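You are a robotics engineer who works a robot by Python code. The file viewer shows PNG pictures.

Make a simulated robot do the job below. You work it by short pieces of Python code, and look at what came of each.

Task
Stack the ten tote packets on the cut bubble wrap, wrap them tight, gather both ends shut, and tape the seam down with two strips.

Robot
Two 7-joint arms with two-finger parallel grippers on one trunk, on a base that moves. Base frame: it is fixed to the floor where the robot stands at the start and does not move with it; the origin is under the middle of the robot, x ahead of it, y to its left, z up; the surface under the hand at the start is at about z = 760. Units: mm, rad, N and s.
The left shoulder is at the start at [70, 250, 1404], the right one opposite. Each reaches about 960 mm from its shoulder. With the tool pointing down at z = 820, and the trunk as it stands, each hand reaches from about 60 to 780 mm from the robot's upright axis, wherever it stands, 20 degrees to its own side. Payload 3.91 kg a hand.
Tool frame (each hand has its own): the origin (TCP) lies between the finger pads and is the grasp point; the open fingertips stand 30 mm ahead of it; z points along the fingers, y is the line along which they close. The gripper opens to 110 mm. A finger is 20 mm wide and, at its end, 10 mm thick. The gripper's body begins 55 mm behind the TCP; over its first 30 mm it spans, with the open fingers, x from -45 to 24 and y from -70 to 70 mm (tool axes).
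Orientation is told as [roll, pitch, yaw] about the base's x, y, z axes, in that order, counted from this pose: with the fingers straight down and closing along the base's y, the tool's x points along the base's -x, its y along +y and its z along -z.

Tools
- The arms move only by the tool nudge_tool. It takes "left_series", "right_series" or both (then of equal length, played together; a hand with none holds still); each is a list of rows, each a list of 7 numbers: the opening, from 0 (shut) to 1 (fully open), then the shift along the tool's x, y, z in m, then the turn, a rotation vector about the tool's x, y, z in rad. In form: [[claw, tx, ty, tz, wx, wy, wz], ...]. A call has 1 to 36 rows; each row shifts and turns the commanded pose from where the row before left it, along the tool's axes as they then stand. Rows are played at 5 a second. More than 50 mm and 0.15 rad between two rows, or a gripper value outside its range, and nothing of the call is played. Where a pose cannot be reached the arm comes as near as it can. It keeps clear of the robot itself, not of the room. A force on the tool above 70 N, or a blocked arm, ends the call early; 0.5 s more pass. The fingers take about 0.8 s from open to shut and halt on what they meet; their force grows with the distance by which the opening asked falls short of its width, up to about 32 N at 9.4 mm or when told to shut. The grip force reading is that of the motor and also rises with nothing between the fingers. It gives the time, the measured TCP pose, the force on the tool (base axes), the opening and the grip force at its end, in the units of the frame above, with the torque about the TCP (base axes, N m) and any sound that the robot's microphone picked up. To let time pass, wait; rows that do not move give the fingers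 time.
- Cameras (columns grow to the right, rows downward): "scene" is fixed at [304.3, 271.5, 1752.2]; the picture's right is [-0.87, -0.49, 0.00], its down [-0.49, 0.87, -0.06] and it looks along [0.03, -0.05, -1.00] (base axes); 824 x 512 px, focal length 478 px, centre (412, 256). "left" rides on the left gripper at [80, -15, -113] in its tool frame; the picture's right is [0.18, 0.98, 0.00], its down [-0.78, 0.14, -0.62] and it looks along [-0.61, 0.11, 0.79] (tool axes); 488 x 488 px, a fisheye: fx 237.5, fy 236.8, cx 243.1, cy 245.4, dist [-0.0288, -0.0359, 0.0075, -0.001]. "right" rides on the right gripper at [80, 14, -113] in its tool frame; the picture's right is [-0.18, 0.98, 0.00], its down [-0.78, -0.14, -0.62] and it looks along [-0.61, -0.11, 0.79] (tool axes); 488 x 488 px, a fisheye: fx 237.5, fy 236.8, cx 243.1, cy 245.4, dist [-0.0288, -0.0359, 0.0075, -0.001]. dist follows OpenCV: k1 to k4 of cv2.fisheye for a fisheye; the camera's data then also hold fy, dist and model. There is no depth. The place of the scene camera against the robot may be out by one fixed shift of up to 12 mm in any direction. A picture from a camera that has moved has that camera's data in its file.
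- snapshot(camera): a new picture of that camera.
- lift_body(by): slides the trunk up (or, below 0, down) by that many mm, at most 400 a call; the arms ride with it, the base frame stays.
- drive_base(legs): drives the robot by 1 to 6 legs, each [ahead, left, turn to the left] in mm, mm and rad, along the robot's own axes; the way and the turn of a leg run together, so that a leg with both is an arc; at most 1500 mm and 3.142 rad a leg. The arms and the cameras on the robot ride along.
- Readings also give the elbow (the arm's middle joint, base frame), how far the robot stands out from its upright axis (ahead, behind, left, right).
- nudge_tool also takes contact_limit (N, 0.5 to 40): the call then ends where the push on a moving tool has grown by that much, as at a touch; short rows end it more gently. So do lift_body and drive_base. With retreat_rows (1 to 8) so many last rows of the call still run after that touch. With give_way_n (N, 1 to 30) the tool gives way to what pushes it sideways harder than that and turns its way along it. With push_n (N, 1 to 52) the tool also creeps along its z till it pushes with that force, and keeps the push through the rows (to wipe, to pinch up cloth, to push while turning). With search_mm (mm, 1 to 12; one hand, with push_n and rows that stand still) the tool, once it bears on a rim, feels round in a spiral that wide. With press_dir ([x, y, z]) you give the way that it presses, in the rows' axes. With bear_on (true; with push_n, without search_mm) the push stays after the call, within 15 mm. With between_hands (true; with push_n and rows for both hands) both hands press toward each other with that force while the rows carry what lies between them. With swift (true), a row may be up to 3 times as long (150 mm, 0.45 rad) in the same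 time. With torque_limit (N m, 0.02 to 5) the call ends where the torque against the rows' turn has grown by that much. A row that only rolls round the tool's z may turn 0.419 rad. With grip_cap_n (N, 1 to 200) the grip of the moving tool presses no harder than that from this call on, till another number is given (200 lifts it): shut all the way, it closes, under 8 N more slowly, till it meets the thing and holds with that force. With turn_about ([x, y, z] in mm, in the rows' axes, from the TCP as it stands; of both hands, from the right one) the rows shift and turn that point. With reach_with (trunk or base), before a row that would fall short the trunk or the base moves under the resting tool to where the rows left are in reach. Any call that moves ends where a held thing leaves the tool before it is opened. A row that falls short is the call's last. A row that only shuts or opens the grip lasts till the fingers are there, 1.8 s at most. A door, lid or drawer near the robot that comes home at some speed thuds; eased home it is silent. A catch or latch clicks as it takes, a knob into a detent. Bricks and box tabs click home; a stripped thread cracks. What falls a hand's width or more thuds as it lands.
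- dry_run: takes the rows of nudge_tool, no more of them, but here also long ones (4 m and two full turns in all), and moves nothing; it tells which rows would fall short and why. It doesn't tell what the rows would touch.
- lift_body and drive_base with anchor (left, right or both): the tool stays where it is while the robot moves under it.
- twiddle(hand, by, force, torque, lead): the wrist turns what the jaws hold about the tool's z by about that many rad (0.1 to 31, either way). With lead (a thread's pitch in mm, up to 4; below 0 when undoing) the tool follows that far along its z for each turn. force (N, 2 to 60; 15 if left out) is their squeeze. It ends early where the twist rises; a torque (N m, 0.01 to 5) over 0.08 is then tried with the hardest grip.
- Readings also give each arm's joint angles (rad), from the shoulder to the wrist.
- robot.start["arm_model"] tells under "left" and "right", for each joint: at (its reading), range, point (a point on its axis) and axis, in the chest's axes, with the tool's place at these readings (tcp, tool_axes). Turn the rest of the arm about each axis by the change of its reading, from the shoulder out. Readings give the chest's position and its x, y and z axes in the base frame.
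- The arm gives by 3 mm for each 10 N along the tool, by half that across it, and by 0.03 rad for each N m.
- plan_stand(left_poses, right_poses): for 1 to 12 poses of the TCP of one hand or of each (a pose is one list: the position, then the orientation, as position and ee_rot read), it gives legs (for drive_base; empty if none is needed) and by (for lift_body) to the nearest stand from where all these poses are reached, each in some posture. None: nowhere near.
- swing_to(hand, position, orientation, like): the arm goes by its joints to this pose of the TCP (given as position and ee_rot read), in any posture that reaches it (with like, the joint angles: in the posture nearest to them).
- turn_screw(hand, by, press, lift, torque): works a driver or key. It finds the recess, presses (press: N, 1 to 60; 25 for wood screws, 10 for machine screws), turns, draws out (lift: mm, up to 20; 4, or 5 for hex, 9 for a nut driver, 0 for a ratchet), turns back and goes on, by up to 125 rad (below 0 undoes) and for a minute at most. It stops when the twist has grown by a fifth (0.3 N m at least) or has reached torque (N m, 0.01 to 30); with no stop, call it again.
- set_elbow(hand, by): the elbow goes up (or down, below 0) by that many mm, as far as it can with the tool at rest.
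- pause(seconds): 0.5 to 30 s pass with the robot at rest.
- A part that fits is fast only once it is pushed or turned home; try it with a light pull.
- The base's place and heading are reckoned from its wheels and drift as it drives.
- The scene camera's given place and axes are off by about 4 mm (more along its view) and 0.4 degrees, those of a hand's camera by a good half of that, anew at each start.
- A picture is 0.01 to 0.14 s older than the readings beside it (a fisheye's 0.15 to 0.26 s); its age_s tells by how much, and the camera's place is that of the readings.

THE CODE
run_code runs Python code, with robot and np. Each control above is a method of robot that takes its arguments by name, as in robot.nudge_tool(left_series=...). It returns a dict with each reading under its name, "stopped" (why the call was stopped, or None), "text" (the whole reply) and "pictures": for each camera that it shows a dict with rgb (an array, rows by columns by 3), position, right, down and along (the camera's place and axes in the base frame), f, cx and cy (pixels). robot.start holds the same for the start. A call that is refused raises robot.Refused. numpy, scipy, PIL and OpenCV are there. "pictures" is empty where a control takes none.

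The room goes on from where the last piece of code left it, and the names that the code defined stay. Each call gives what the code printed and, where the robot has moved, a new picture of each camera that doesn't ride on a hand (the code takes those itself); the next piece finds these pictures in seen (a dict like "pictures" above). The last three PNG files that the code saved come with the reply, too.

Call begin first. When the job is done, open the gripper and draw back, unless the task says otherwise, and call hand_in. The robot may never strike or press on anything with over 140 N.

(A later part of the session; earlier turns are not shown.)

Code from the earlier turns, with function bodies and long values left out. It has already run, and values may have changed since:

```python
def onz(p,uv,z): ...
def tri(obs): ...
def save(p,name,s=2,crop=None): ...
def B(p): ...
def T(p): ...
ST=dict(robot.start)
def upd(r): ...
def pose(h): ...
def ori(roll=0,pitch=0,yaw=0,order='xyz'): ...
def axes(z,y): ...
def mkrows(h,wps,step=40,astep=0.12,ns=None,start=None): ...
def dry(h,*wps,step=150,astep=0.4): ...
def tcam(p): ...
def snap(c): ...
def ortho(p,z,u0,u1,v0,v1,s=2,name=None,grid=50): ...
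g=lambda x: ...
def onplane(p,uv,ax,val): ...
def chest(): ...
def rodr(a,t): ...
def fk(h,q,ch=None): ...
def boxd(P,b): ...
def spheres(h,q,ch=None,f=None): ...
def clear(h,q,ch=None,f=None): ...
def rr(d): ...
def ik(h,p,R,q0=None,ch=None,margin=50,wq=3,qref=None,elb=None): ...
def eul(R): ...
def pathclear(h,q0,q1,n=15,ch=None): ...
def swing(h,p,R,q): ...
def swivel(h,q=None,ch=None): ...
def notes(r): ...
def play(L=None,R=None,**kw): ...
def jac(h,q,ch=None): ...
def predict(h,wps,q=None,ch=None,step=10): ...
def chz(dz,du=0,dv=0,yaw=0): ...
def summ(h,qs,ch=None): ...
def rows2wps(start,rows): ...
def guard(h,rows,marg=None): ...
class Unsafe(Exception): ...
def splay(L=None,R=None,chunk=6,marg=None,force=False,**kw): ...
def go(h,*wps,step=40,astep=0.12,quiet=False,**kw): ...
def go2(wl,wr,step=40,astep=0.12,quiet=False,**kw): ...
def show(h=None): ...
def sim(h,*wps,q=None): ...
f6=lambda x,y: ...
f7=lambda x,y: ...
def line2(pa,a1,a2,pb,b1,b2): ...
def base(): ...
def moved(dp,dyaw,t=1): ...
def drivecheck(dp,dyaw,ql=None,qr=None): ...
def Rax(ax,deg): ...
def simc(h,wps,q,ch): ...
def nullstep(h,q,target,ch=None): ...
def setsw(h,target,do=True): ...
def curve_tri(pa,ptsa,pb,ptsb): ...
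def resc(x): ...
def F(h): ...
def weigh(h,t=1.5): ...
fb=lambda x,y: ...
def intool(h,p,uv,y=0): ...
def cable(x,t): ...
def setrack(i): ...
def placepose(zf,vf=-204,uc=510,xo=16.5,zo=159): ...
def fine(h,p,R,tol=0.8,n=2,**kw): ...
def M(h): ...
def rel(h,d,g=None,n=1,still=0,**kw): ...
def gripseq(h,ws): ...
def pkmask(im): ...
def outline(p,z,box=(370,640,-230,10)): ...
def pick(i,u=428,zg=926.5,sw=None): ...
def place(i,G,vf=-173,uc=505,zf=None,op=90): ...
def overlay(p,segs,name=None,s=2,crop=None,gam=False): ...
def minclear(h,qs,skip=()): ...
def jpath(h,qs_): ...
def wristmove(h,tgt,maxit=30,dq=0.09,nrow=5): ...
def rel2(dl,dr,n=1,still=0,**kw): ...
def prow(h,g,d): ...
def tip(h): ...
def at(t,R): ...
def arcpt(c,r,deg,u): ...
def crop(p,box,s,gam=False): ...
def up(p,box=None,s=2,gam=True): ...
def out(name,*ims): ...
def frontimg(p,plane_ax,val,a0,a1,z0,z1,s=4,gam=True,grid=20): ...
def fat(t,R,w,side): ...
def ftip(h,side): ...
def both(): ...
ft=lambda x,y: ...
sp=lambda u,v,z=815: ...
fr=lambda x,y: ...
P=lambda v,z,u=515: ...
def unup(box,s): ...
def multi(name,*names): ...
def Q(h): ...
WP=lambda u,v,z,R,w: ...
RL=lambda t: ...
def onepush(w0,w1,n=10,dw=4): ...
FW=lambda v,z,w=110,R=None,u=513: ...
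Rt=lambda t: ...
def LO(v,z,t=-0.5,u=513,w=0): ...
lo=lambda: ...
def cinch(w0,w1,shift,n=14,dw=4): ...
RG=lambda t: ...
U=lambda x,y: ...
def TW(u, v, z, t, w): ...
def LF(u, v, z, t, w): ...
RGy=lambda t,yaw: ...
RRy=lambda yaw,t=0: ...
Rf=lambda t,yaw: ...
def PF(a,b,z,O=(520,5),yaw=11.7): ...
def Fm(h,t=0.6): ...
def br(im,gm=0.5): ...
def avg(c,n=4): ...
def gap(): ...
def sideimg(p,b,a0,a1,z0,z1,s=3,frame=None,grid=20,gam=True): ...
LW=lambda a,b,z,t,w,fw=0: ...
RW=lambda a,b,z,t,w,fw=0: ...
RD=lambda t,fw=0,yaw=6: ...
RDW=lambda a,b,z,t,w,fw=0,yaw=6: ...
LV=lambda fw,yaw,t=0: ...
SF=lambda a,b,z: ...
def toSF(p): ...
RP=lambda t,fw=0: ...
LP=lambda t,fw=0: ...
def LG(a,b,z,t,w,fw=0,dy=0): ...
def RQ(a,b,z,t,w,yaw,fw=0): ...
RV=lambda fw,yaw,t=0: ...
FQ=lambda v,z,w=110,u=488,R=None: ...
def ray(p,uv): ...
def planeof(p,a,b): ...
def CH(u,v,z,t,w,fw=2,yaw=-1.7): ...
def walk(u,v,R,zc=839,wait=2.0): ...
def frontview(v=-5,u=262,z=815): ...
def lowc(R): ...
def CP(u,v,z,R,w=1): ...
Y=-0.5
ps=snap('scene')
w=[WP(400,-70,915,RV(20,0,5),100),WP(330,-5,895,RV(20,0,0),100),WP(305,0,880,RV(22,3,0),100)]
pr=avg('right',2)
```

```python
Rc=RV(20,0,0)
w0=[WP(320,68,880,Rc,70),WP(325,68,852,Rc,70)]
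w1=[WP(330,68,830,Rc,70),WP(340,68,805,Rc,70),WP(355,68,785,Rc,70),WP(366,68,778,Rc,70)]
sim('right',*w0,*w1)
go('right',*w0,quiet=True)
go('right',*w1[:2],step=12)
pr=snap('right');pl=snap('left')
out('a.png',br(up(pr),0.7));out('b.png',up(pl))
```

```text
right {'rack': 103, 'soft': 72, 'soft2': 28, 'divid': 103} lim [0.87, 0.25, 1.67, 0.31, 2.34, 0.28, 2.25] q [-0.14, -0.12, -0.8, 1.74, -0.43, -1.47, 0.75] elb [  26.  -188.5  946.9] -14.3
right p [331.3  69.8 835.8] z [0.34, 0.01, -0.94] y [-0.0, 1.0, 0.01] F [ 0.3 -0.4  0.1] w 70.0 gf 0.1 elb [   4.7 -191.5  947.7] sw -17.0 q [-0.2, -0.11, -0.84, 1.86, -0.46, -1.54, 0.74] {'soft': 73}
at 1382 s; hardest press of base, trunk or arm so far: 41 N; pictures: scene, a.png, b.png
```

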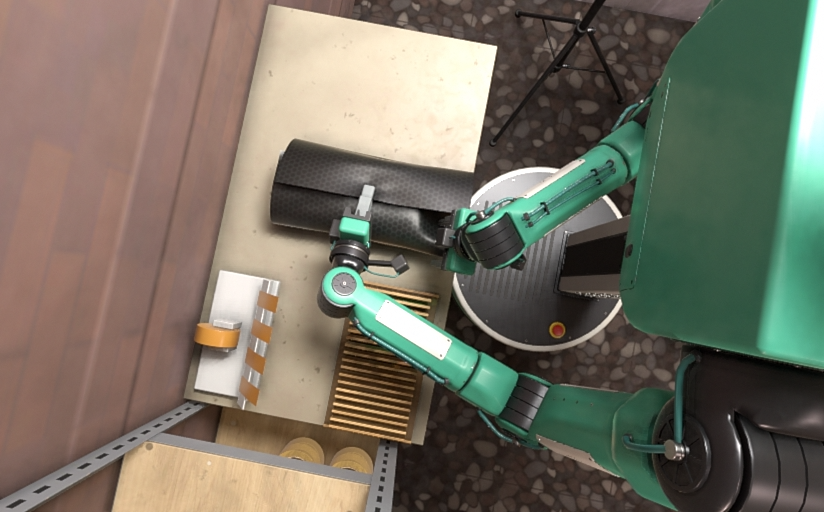

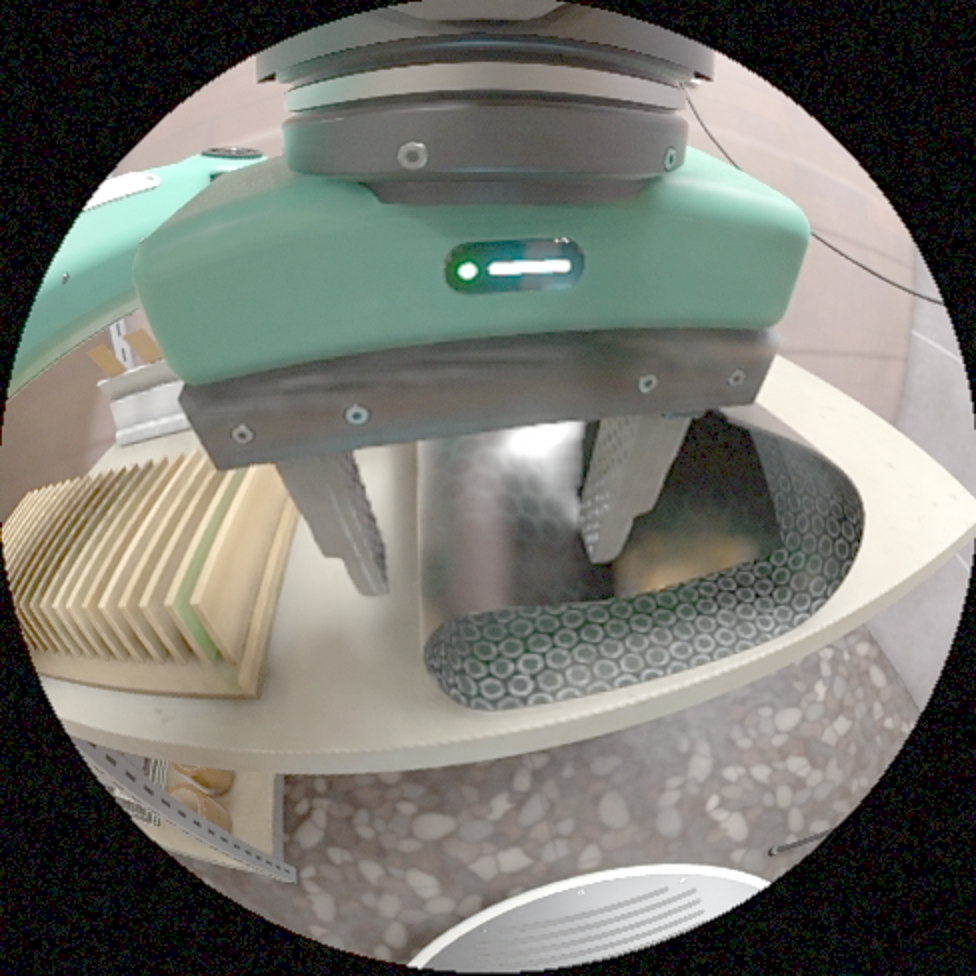

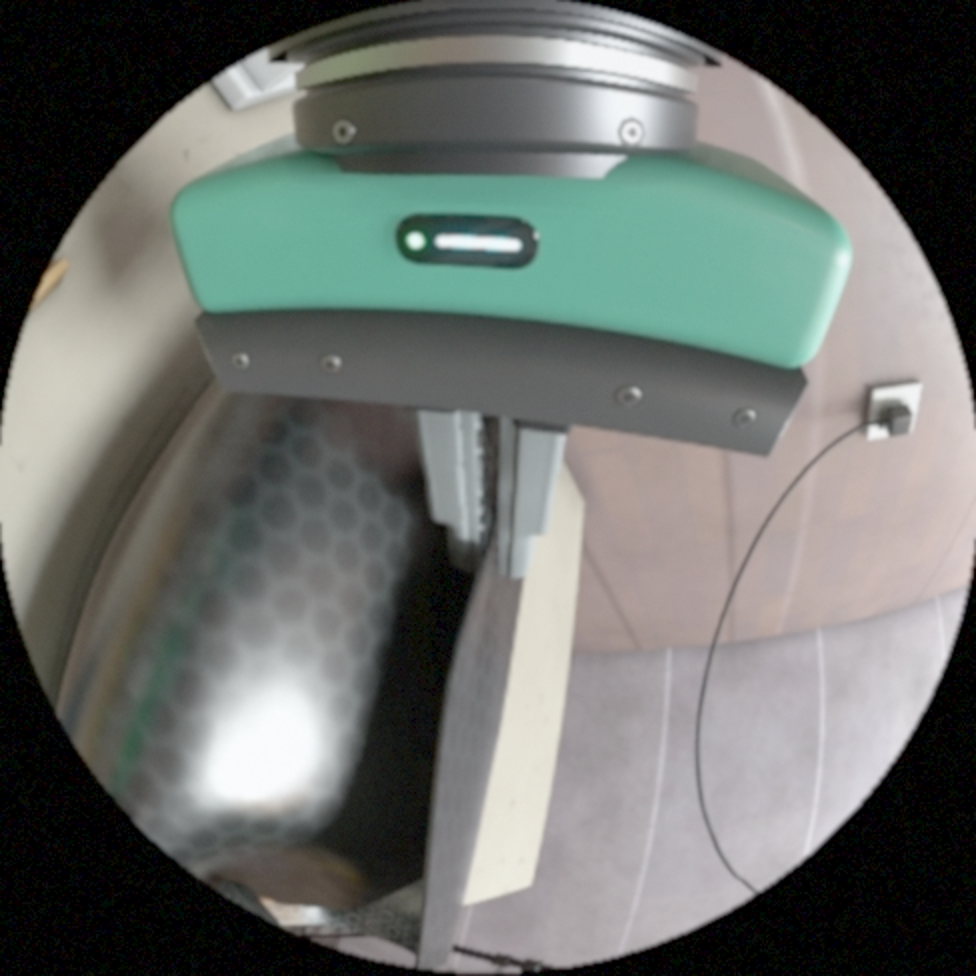

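```python
go('right',WP(352,70,786,Rc,70),WP(362,72,773,Rc,66),step=10)
pr0=snap('right')
gripseq('right',[40,20,0,0,0]);show('right')
pr=snap('right')
out('a.png',br(up(pr0),0.7));out('b.png',br(up(pr),0.7))
```

```text
right p [352.8  71.9 799.9] z [0.34, -0.0, -0.94] y [-0.0, 1.0, -0.0] F [-1.1  0.2  0.5] w 66.0 gf 0.1 elb [  20.  -187.   945.8] sw -15.5 q [-0.16, -0.12, -0.8, 1.74, -0.44, -1.46, 0.76] {'soft': 73}
right p [353.2  72.1 799.7] z [0.34, 0.0, -0.94] y [-0.0, 1.0, 0.0] F [0.2 0.2 0.9] w 6.6 gf 16.9 elb [  22.9 -188.2  947. ] sw -15.5 q [-0.16, -0.12, -0.8, 1.74, -0.44, -1.46, 0.76] {'soft': 73}
at 1391 s; hardest press of base, trunk or arm so far: 41 N; pictures: scene, a.png, b.png
```

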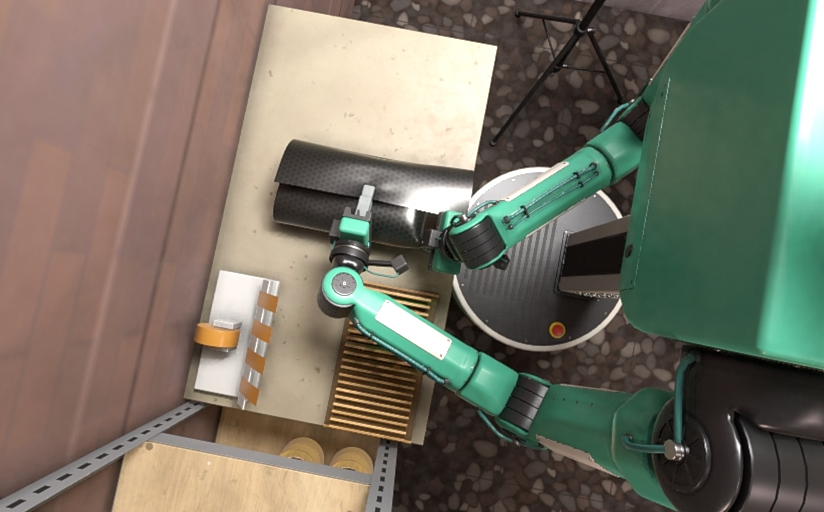

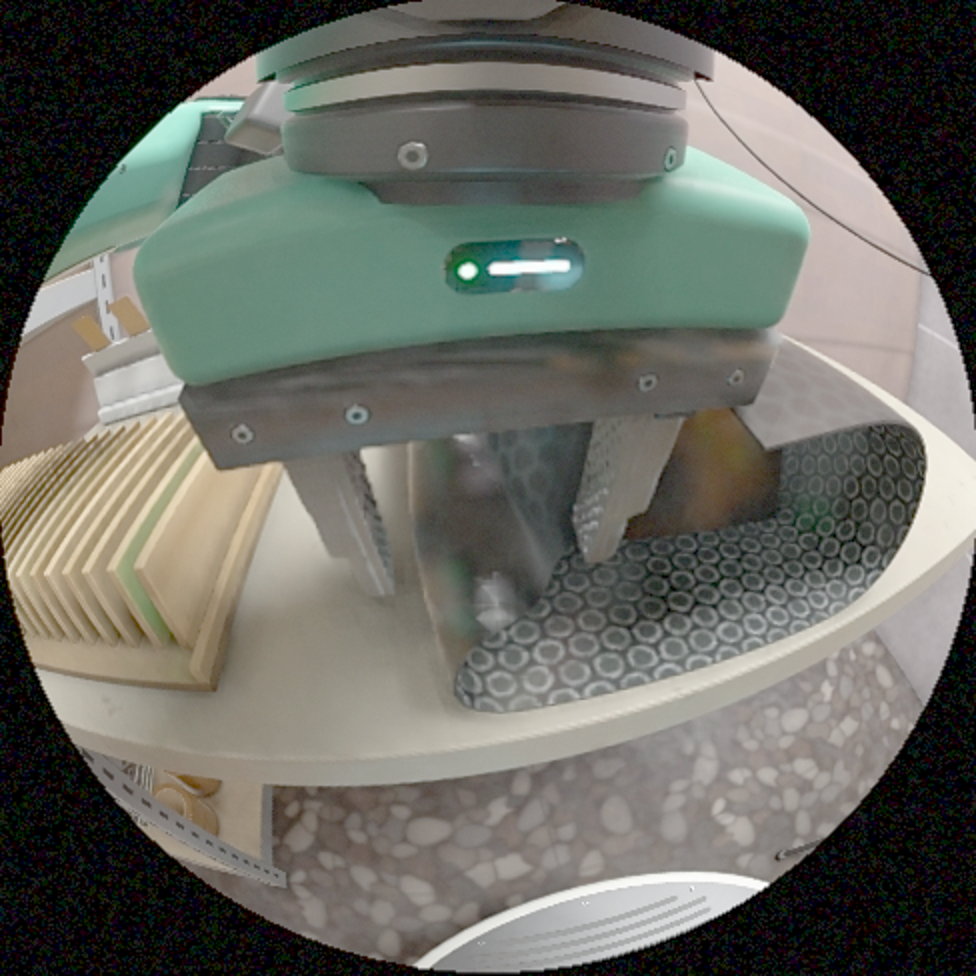

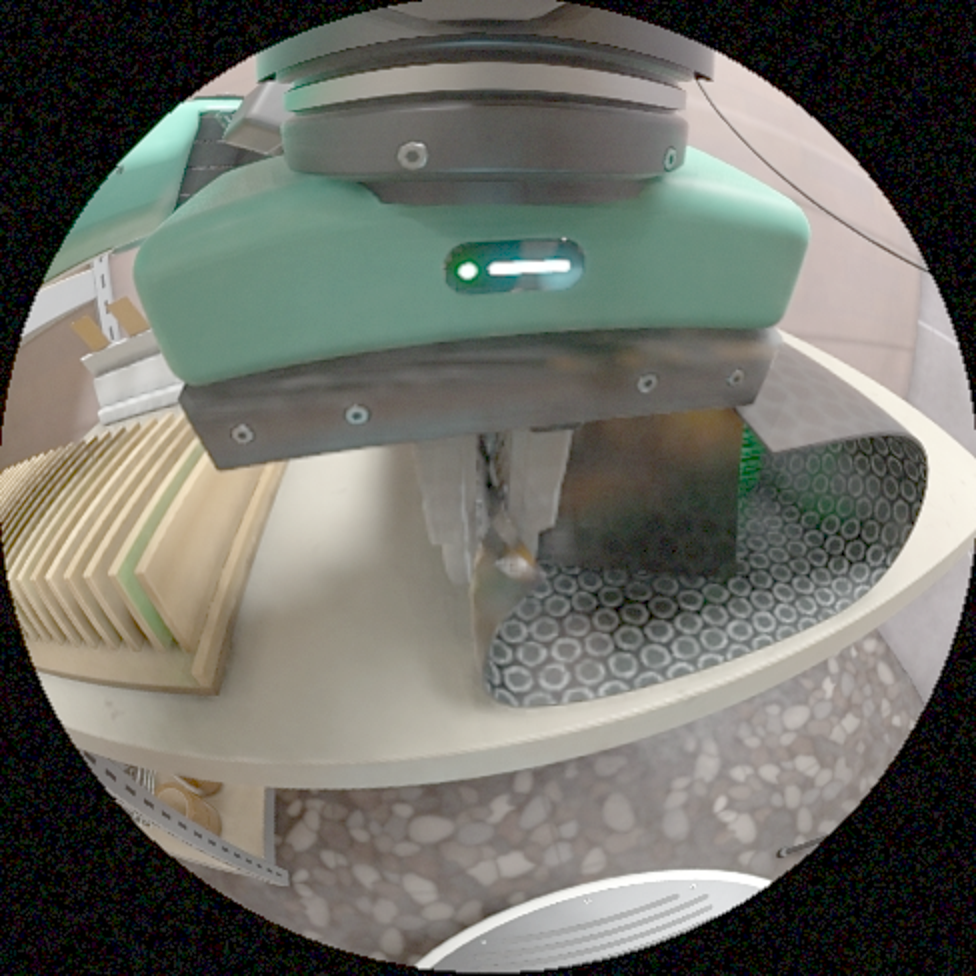

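```python
gripseq('right',[45])
go('right',WP(345,66,810,Rc,50),WP(325,55,860,Rc,60),WP(310,15,880,RV(22,3,0),100),step=25)
pr=avg('right',2)
out('a.png',br(up(pr),0.7));out('b.png',br(frontimg(pr,0,300,-130,130,745,885,4),0.7))
```

```text
right p [297.5  13.4 908.2] z [0.38, 0.02, -0.92] y [-0.05, 1.0, 0.0] F [-0.2  0.4  1. ] w 99.3 gf 0.0 elb [ -25.4 -234.3  952.3] sw -15.5 q [-0.27, -0.0, -0.88, 2.18, -0.48, -1.69, 0.65] {'soft': 73, 'soft2': 41}
at 1394 s; hardest press of base, trunk or arm so far: 41 N; pictures: scene, a.png, b.png
```

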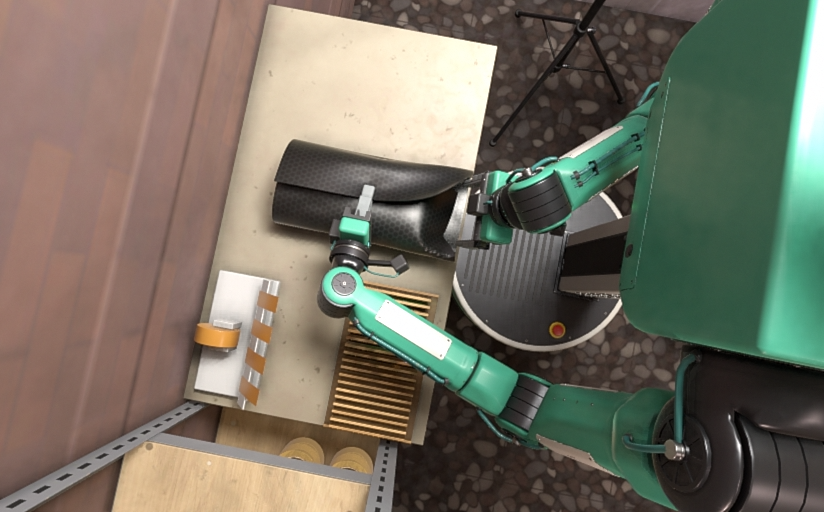

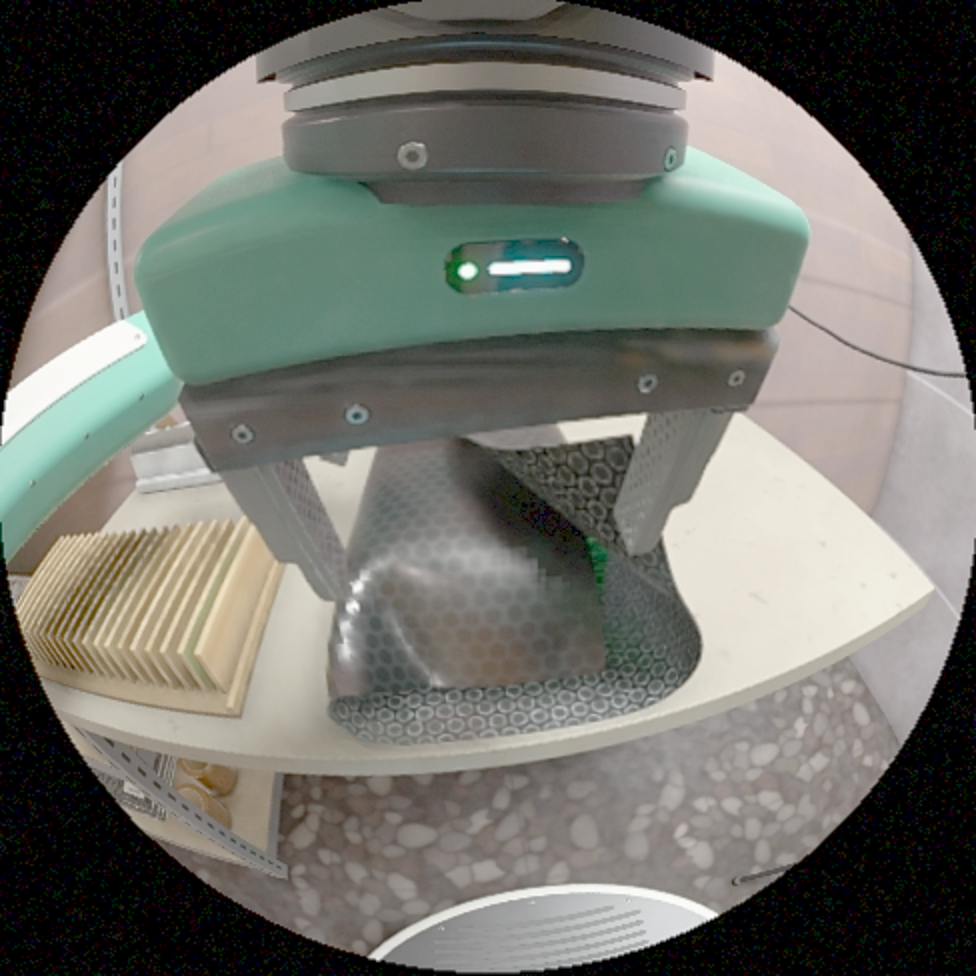

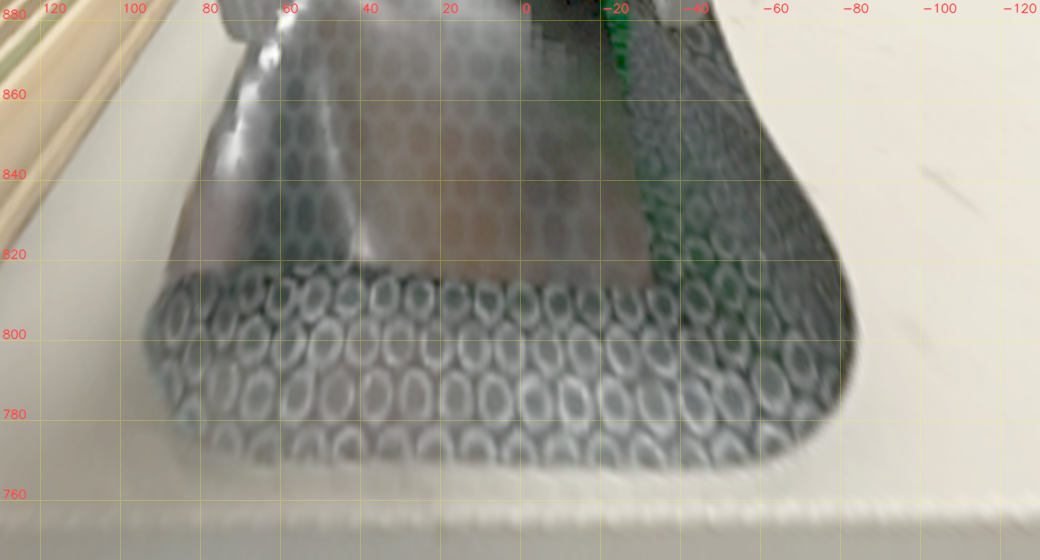

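```python
w=[WP(312,40,885,RV(22,3,0),70),WP(325,35,915,RV(22,0,0),70),WP(335,-60,915,RV(18,-8,0),70)]
sim('right',*w[:1]);sim('right',*w[:2]);sim('right',*w)
go('right',*w[:2],step=20)
pr=snap('right');pl=snap('left')
out('a.png',br(up(pr),0.7));out('b.png',up(pl))
```

```text
right {'soft': 73, 'soft2': 41} lim [0.88, 0.34, 1.67, 0.34, 2.36, 0.3, 2.35] q [-0.24, -0.07, -0.9, 2.12, -0.5, -1.71, 0.65] elb [ -12.2 -208.2  950.1] -16.3
right {'soft': 73, 'soft2': 41} lim [0.88, 0.29, 1.67, 0.34, 2.34, 0.21, 2.35] q [-0.2, -0.11, -0.88, 2.15, -0.53, -1.8, 0.63] elb [   0.8 -189.3  950.1] -15.8
right {'soft': 73, 'soft2': 41} lim [0.88, 0.29, 1.67, 0.22, 2.34, 0.14, 2.35] q [-0.23, -0.04, -0.67, 2.29, -0.41, -1.87, 0.6] elb [  -8.7 -223.3  948. ] -12.5
right p [312.   34.3 943. ] z [0.37, -0.0, -0.93] y [-0.0, 1.0, -0.0] F [-0.4 -0.4  0.6] w 69.5 gf 0.0 elb [  -2.8 -189.   951.5] sw -16.5 q [-0.22, -0.12, -0.89, 2.17, -0.54, -1.8, 0.63] {'soft': 73}
at 1395 s; hardest press of base, trunk or arm so far: 41 N; pictures: scene, a.png, b.png
```

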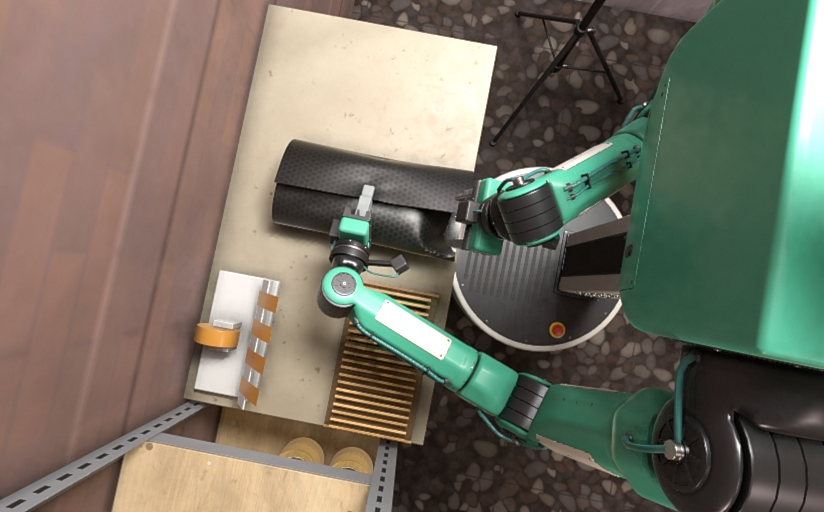

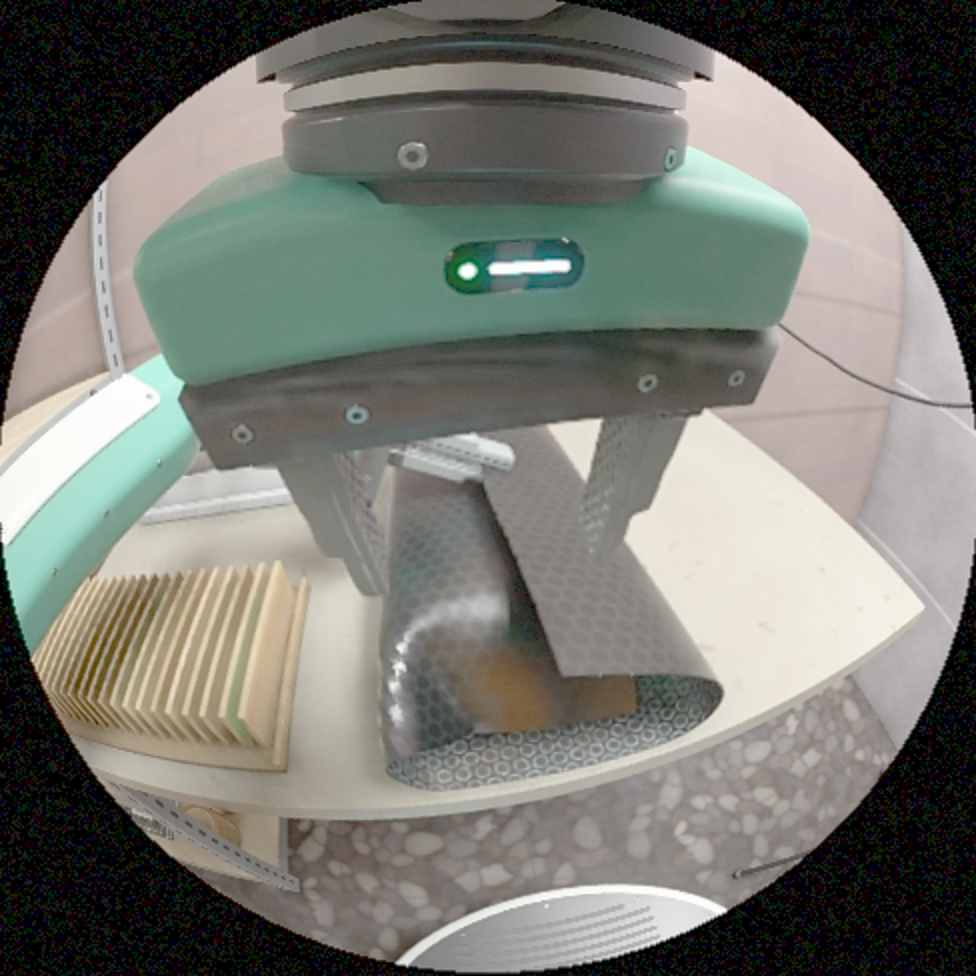

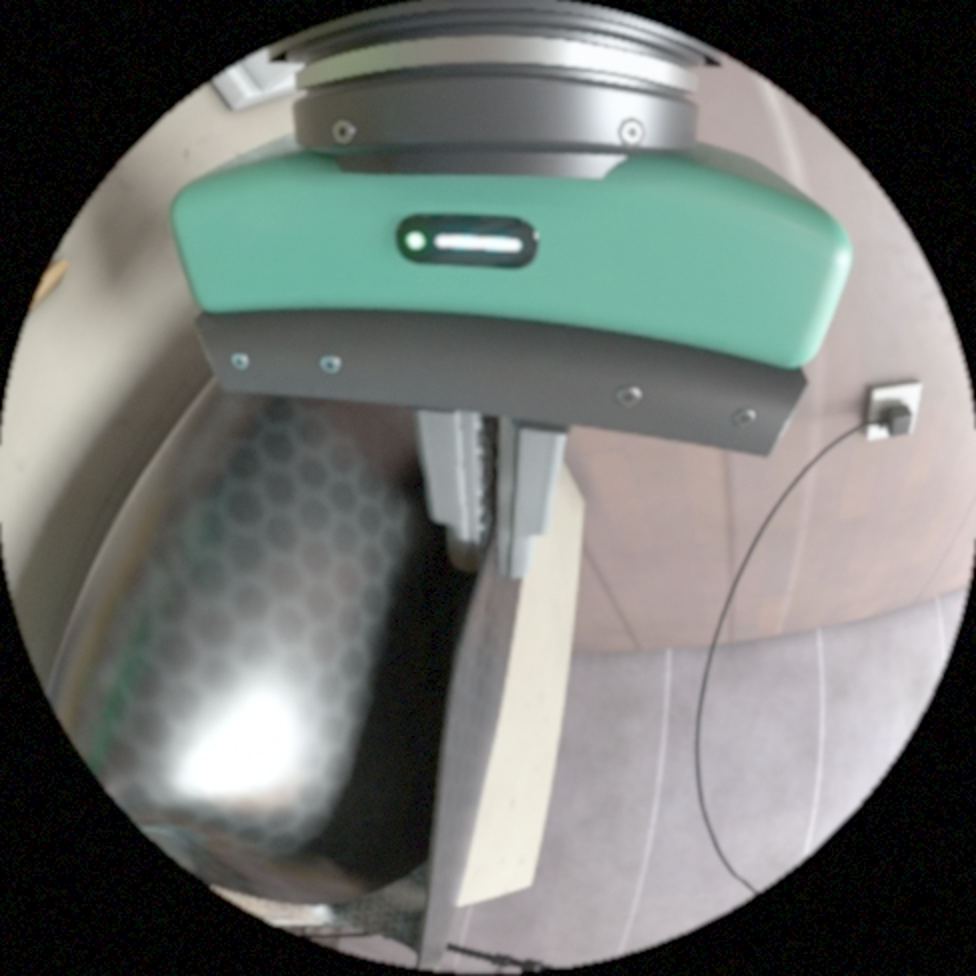

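```python
go('left',WP(490,-1,852,RGy(65,-0.5),0),step=3,quiet=True);print(tip('left'),F('left'))
Rc2=RV(13,-4,0)
w0=[WP(332,-40,912,RV(18,-6,0),72),WP(328,-72,880,Rc2,72),WP(328,-72,860,Rc2,72)]
w1=[WP(331,-72,835,Rc2,72),WP(340,-72,808,Rc2,72),WP(350,-72,788,Rc2,72),WP(358,-72,774,Rc2,72)]
sim('right',*w0);sim('right',*w0,*w1)
for x in w0: go('right',x,quiet=True)
go('right',*w1[:2],step=12)
pr0=snap('right')
go('right',*w1[2:],step=10)
pr=snap('right')
out('a.png',br(up(pr0),0.7));out('b.png',br(up(pr),0.7))
```

```text
[490.7   0.  853.2] [ 0.2 -0.7  0.1]
right {'soft': 73, 'soft2': 33} lim [0.88, 0.29, 1.68, 0.25, 2.32, 0.15, 2.37] q [-0.27, 0.01, -0.59, 2.2, -0.28, -1.77, 0.55] elb [ -23.1 -244.2  950.2] -11.1
right {'soft': 73, 'soft2': 26} lim [0.87, 0.29, 1.68, 0.25, 2.32, 0.15, 2.37] q [-0.24, 0.03, -0.54, 1.96, -0.22, -1.55, 0.58] elb [ -10.4 -252.5  947.4] -8.5
right p [332.  -70.8 836. ] z [0.23, -0.01, -0.97] y [0.06, 1.0, 0.0] F [-0.  -0.3  0.4] w 71.4 gf 0.1 elb [ -28.5 -256.6  950.4] sw -10.1 q [-0.28, 0.04, -0.57, 2.08, -0.25, -1.63, 0.58] {'soft': 71, 'soft2': 20}
right p [352.  -72.6 804.7] z [0.23, -0.02, -0.97] y [0.07, 1.0, -0.0] F [-0.4 -0.4  1.7] w 71.4 gf 0.1 elb [ -11.4 -253.2  944.8] sw -8.5 q [-0.25, 0.04, -0.55, 1.97, -0.23, -1.55, 0.58] {'soft': 71, 'soft2': 31}
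at 1402 s; hardest press of base, trunk or arm so far: 41 N; pictures: scene, a.png, b.png
```

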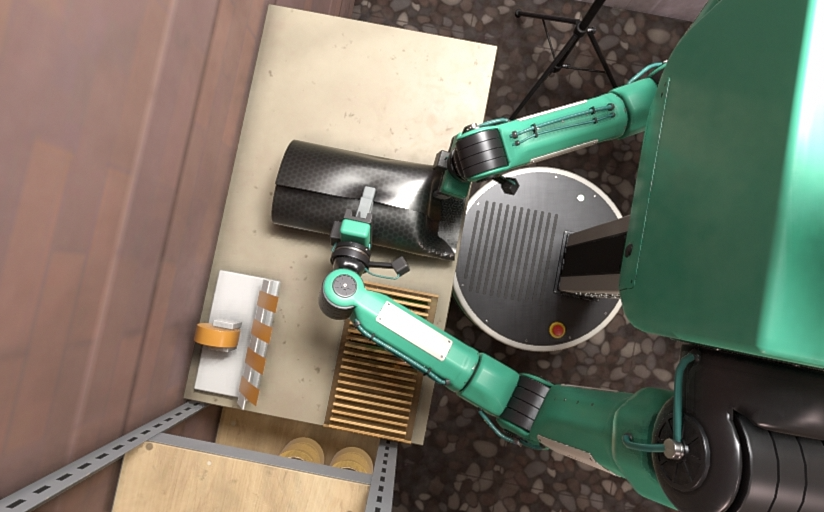

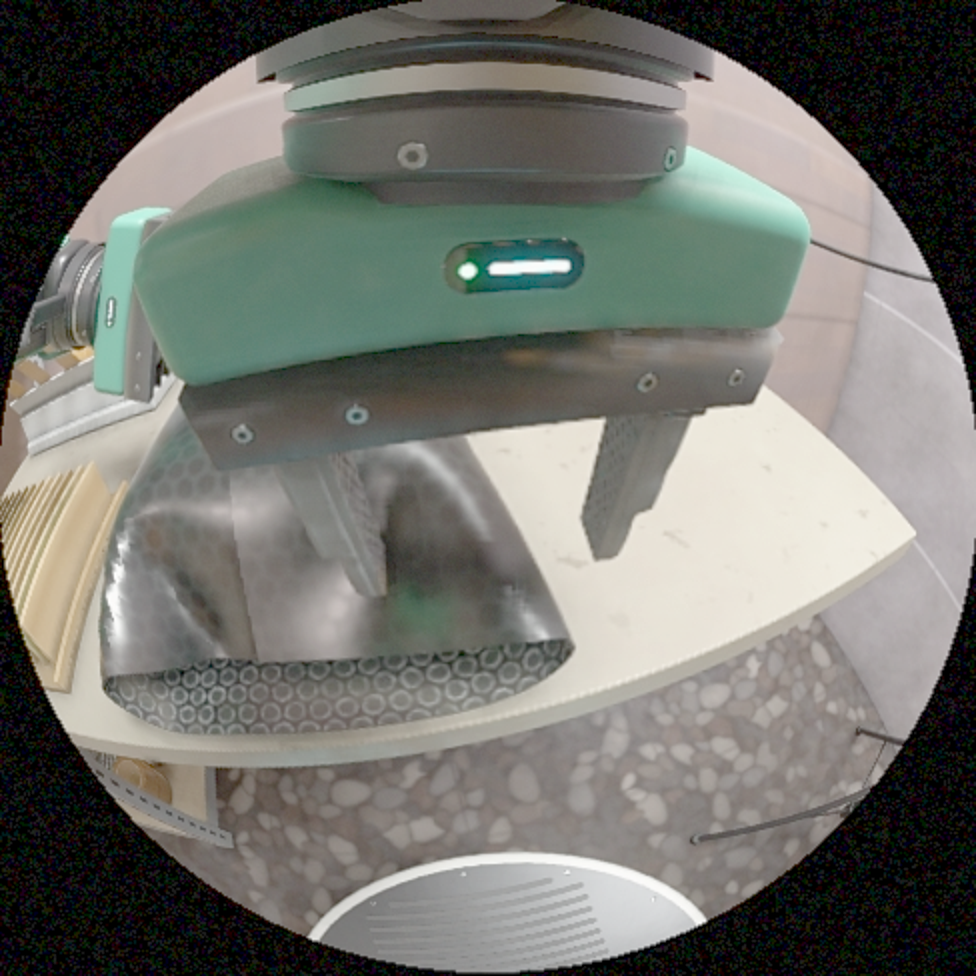

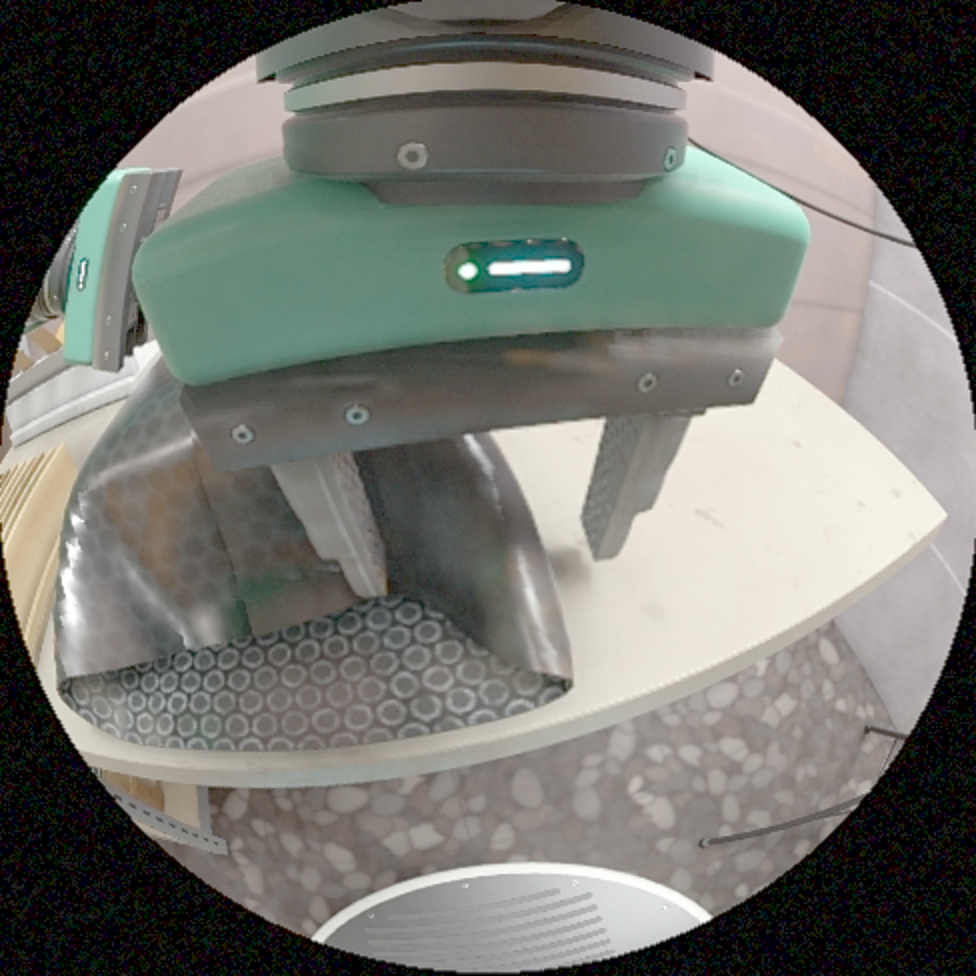

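```python
def sweep(h,w0,w1,shift,n=6,hold=2):
    ws=np.linspace(w0,w1,n+1)[1:]
    rows=[prow(h,w,np.array(shift,float)/n) for w in ws]+[prow(h,w1,(0,0,0))]*hold
    return splay(L=rows,chunk=36) if h=='left' else splay(R=rows,chunk=36)
sweep('right',72,0,(0,20,0),n=6);show('right')
pr=snap('right')
out('a.png',br(up(pr),0.7))
gripseq('right',[30])
go('right',WP(350,-50,805,Rc2,36),WP(340,-40,860,RV(16,-2,0),50),WP(315,10,885,RV(22,0,0),100),step=25)
pr=avg('right',2)
out('b.png',br(up(pr),0.7))
```

```text
right p [352.  -50.9 804.1] z [0.22, -0.02, -0.97] y [0.07, 1.0, -0.0] F [0.9 0.2 0. ] w 7.5 gf 5.9 elb [  -4.7 -237.8  946. ] sw -10.8 q [-0.24, 0.0, -0.57, 1.94, -0.26, -1.56, 0.6] {'soft': 72, 'soft2': 44}
right p [302.    7.7 913.6] z [0.38, 0.0, -0.93] y [0.0, 1.0, 0.0] F [ 0.   0.4 -0.7] w 99.5 gf 0.0 elb [ -32.4 -217.6  953.3] sw -18.0 q [-0.29, -0.04, -0.84, 2.18, -0.51, -1.69, 0.63] {'soft': 71, 'soft2': 49}
at 1407 s; hardest press of base, trunk or arm so far: 41 N; pictures: scene, a.png, b.png
```

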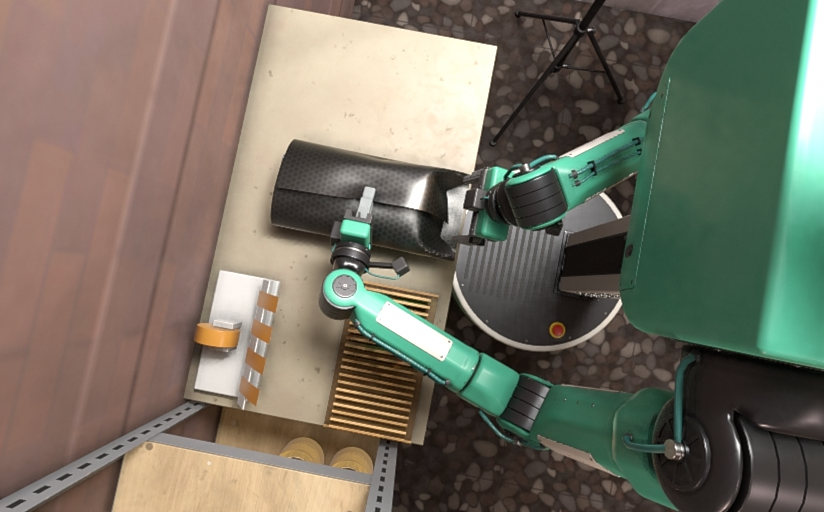

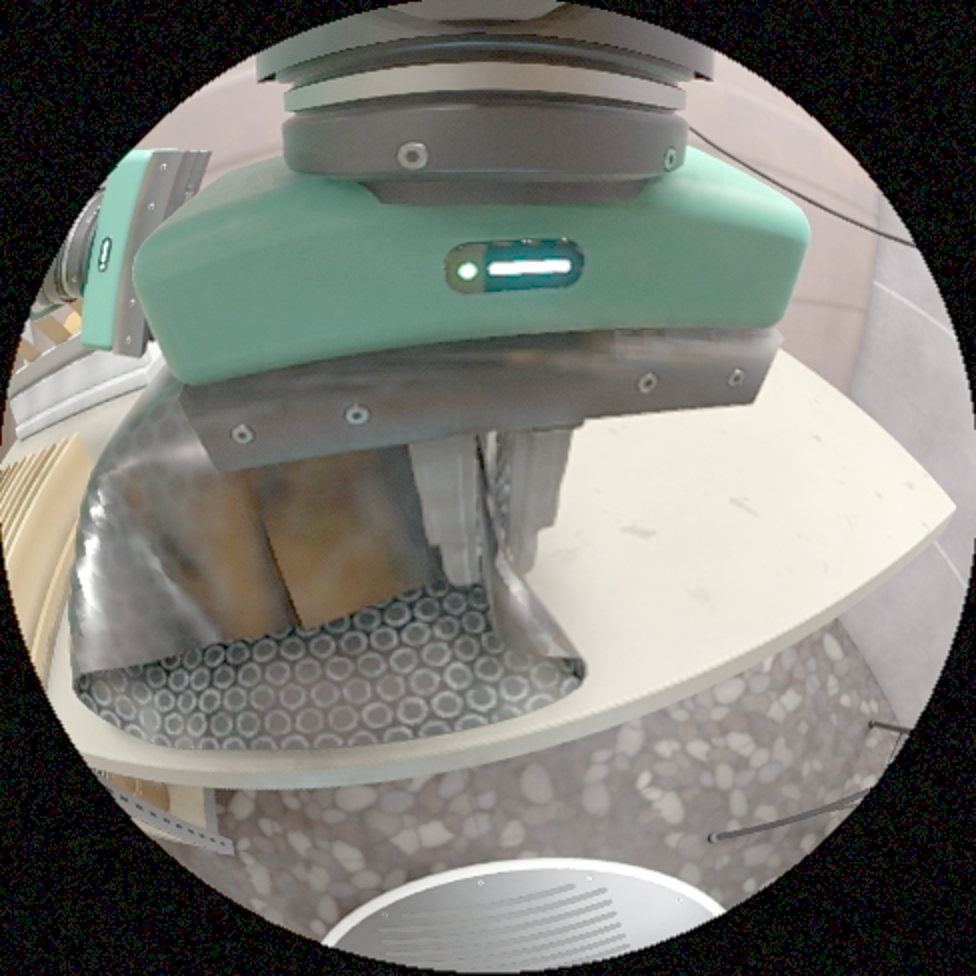

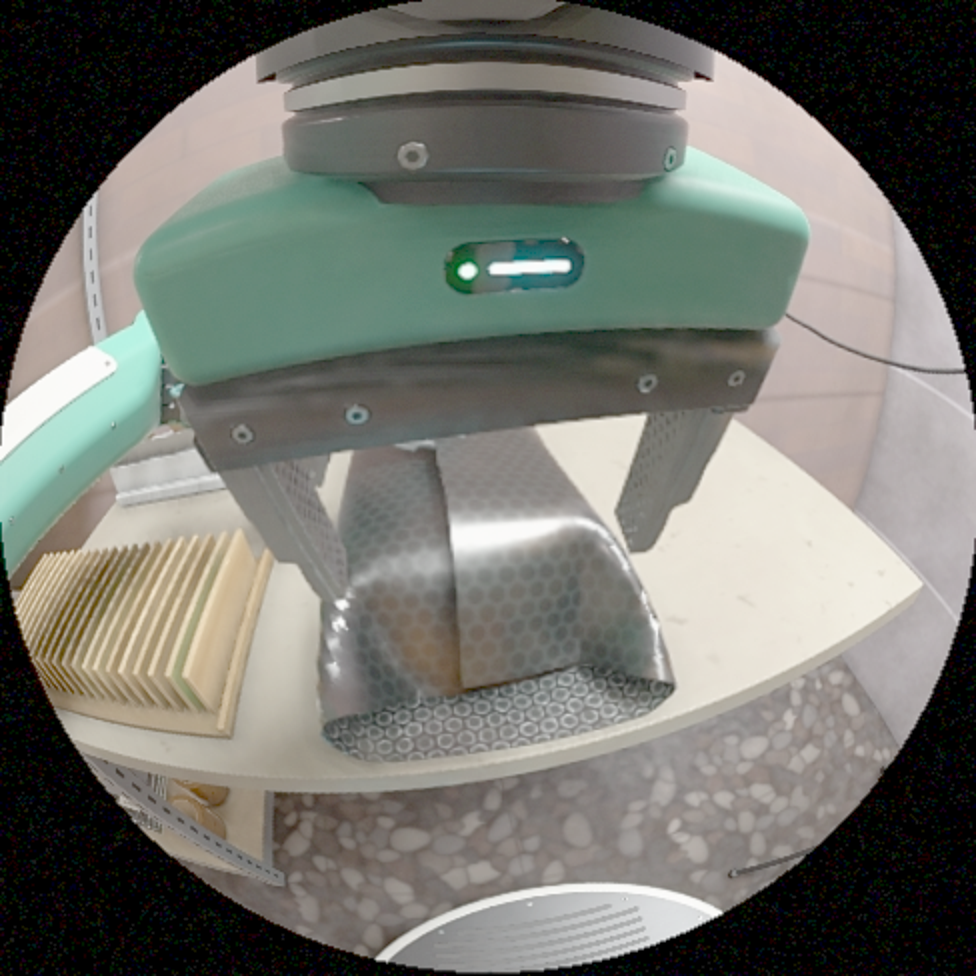

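```python
def handpts(h,p,R,w):
    pts=[]
    def box(x0,x1,y0,y1,z0,z1,d=10):
        X,Yy,Z=np.meshgrid(np.linspace(x0,x1,max(2,int((x1-x0)/d)+1)),np.linspace(y0,y1,max(2,int((y1-y0)/d)+1)),np.linspace(z0,z1,max(2,int((z1-z0)/d)+1)))
        pts.append(np.stack([X,Yy,Z],-1).reshape(-1,3))
    box(-10,10,w/2,w/2+13,-55,30);box(-10,10,-w/2-13,-w/2,-55,30)
    box(-26,26,-70,70,-115,-55);box(-45,-24,-20,20,-100,-55);box(-42,42,-42,42,-230,-115)
    cy=-15 if h=='left' else 14
    box(68,108,cy-18,cy+18,-142,-102);box(30,80,cy-8,cy+8,-150,-125)
    return np.vstack(pts)@R.T+p
from scipy.spatial import cKDTree
def hh(wr=None,wl=None):
    a=wr if wr is not None else (*pose('right'),ST['right_opening'] if 'right_opening' in ST else 70)
    b=wl if wl is not None else (*pose('left'),5)
    return round(float(cKDTree(handpts('right',*a)).query(handpts('left',*b))[0].min()))
ps=snap('scene');out('c.png',ortho(ps,831,230,700,-160,140,2))
for fw in(0,-8,-15):
  for yaw in(0,15):
    R_=RV(fw,yaw,0);print(fw,yaw,[hh(WP(u,70,z,R_,70)) for u,z in((640,850),(625,805),(606,774))],end=' ');sim('right',WP(450,-80,930,RV(15,0,0),70),WP(640,-40,900,RV(5,0,0),70),WP(645,70,870,R_,70),WP(640,70,850,R_,70),WP(625,70,805,R_,70),WP(606,70,774,R_,70))
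print(list(ST.keys()))
```

```text
0 0 [16, 1, 2] right {'wall': 118, 'soft': 71, 'soft2': 49, 'tape': 76} lim [0.86, 0.02, 1.73, 0.32, 2.35, 0.06, 2.37] q [0.56, -0.37, -0.33, 0.86, -0.12, -1.51, 0.48] elb [ 280.8 -102.8 1034.5] -7.6
0 15 [19, 2, 1] right {'wall': 111, 'soft': 71, 'soft2': 49, 'tape': 75} lim [0.86, 0.05, 1.73, 0.32, 2.35, 0.06, 2.37] q [0.57, -0.34, -0.39, 0.86, -0.05, -1.52, 0.25] elb [ 285.7 -112.  1033.6] -3.4
-8 0 [39, 12, 3] right {'wall': 87, 'soft': 71, 'soft2': 49, 'tape': 76} lim [0.86, 0.0, 1.73, 0.32, 2.35, 0.06, 2.37] q [0.68, -0.39, -0.26, 0.67, -0.06, -1.55, 0.46] elb [ 313.2  -95.9 1063.9] -8.1
-8 15 [39, 16, 2] right {'wall': 83, 'soft': 71, 'soft2': 49, 'tape': 71} lim [0.86, 0.02, 1.73, 0.32, 2.35, 0.06, 2.37] q [0.69, -0.38, -0.34, 0.65, -0.02, -1.56, 0.24] elb [ 318.9  -99.1 1067.2] -3.5
-15 0 [60, 26, 7] right {'wall': 56, 'soft': 71, 'soft2': 49, 'tape': 76} lim [0.86, -0.01, 1.73, 0.32, 2.35, 0.06, 2.37] q [0.83, -0.41, -0.19, 0.39, -0.01, -1.53, 0.45] elb [ 351.4  -90.2 1107.4] -7.9
-15 15 [58, 33, 10] right {'wall': 58, 'soft': 71, 'soft2': 49, 'tape': 68} lim [0.86, -0.03, 1.73, 0.2, 2.35, 0.06, 2.37] q [0.89, -0.42, -0.27, 0.28, 0.02, -1.5, 0.23] elb [ 361.4  -83.8 1125. ] -2.6
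['stopped', 'text', 't', 'left_position', 'left_ee_rot', 'left_force', 'left_moment', 'left_width', 'left_grip_force', 'left_joint angles', 'left_elbow', 'right_position', 'right_ee_rot', 'right_force', 'right_moment', 'right_width', 'right_grip_force', 'right_joint angles', 'right_elbow', 'trunk travel left (down, up)', 'robot x, y, heading', 'stands out', 'chest position', 'chest axes', 'pictures', 'arm_model', "left joints allow a turn about the tool's z of", "right joints allow a turn about the tool's z of", 'the left forearm leant on something, up to 37 N', 'stops so far', 'stopped in row 5 (left hand)', 'the left forearm leant on something, up to 7 N', 'the right upper arm leant on something, up to 10 N', 'left_mean force', 'right_mean force', 'the left forearm leant on something, up to 46 N', 'hardest press of base, trunk or arm so far', 'the left forearm leant on something, up to 29 N', 'the right forearm leant on something, up to 16 N', 'stopped in row 6 (right hand)', 'right_still pressing with', 'stopped in row 8 (right hand)', 'stopped in row 5 (right hand)', 'stopped in row 7 (left hand)', 'stopped in row 6 (left hand)', 'stopped in row 13 (right hand)', 'stopped in row 12 (left hand)']
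at 1407 s; hardest press of base, trunk or arm so far: 41 N; pictures: c.png
```

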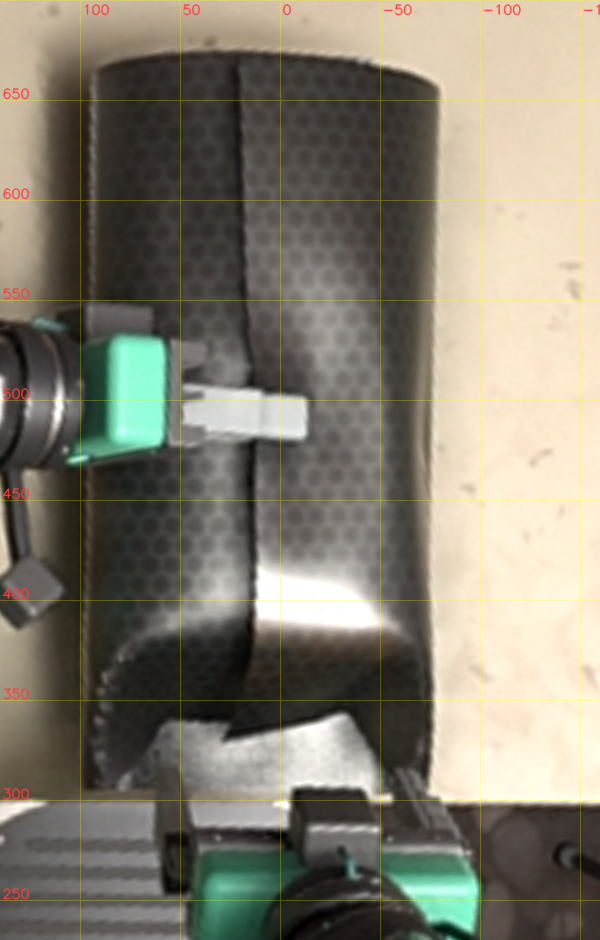

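```python
Rc3=RV(-7,0,0)
wa=[WP(400,-50,920,RV(20,0,0),72),WP(520,-80,915,RV(12,0,0),72),WP(636,-72,895,RV(0,0,0),72),WP(640,-71,866,Rc3,72)]
wb=[WP(637,-71,838,Rc3,72),WP(628,-71,808,Rc3,72),WP(618,-71,788,Rc3,72),WP(610,-71,774,Rc3,72)]
print([hh(x) for x in wa+wb]);sim('right',*wa,*wb)
for x in wa: go('right',x,quiet=True)
show('right')
go('right',*wb[:2],step=12)
pr0=snap('right')
go('right',*wb[2:],step=10)
pr=snap('right');pl=snap('left');ps=snap('scene')
out('a.png',br(up(pr0),0.7));out('b.png',br(up(pr),0.7));out('c.png',ortho(ps,800,280,700,-160,140,2))
```

```text
[78, 52, 109, 108, 95, 88, 77, 63]
right {'wall': 91, 'soft': 71, 'soft2': 49} lim [0.86, 0.21, 1.73, 0.32, 2.35, 0.08, 2.37] q [0.52, -0.18, -0.22, 1.03, -0.01, -1.7, 0.29] elb [ 281.7 -175.3 1009.2] -2.9
right p [643.5 -71.5 894.1] z [-0.13, 0.0, -0.99] y [-0.0, 1.0, 0.0] F [-0.9  0.9  0.3] w 71.3 gf 0.1 elb [ 314.2 -170.6 1032.4] sw -2.1 q [0.61, -0.19, -0.2, 1.14, 0.0, -1.89, 0.28] {'soft': 72}
right p [630.9 -72.3 838. ] z [-0.12, 0.0, -0.99] y [-0.0, 1.0, 0.0] F [-0.9  0.7  0.2] w 71.3 gf 0.1 elb [ 295.6 -172.9 1019.6] sw -2.5 q [0.56, -0.18, -0.21, 1.07, -0.0, -1.77, 0.28] {'soft': 72}
right p [615.3 -71.8 802.9] z [-0.11, -0.0, -0.99] y [-0.0, 1.0, -0.0] F [ 0.5 -0.1 -0.2] w 71.3 gf 0.1 elb [ 280.3 -174.5 1006.5] sw -2.7 q [0.51, -0.18, -0.22, 1.05, -0.01, -1.7, 0.28] {'soft': 72}
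at 1415 s; hardest press of base, trunk or arm so far: 41 N; pictures: scene, a.png, b.png, c.png
```

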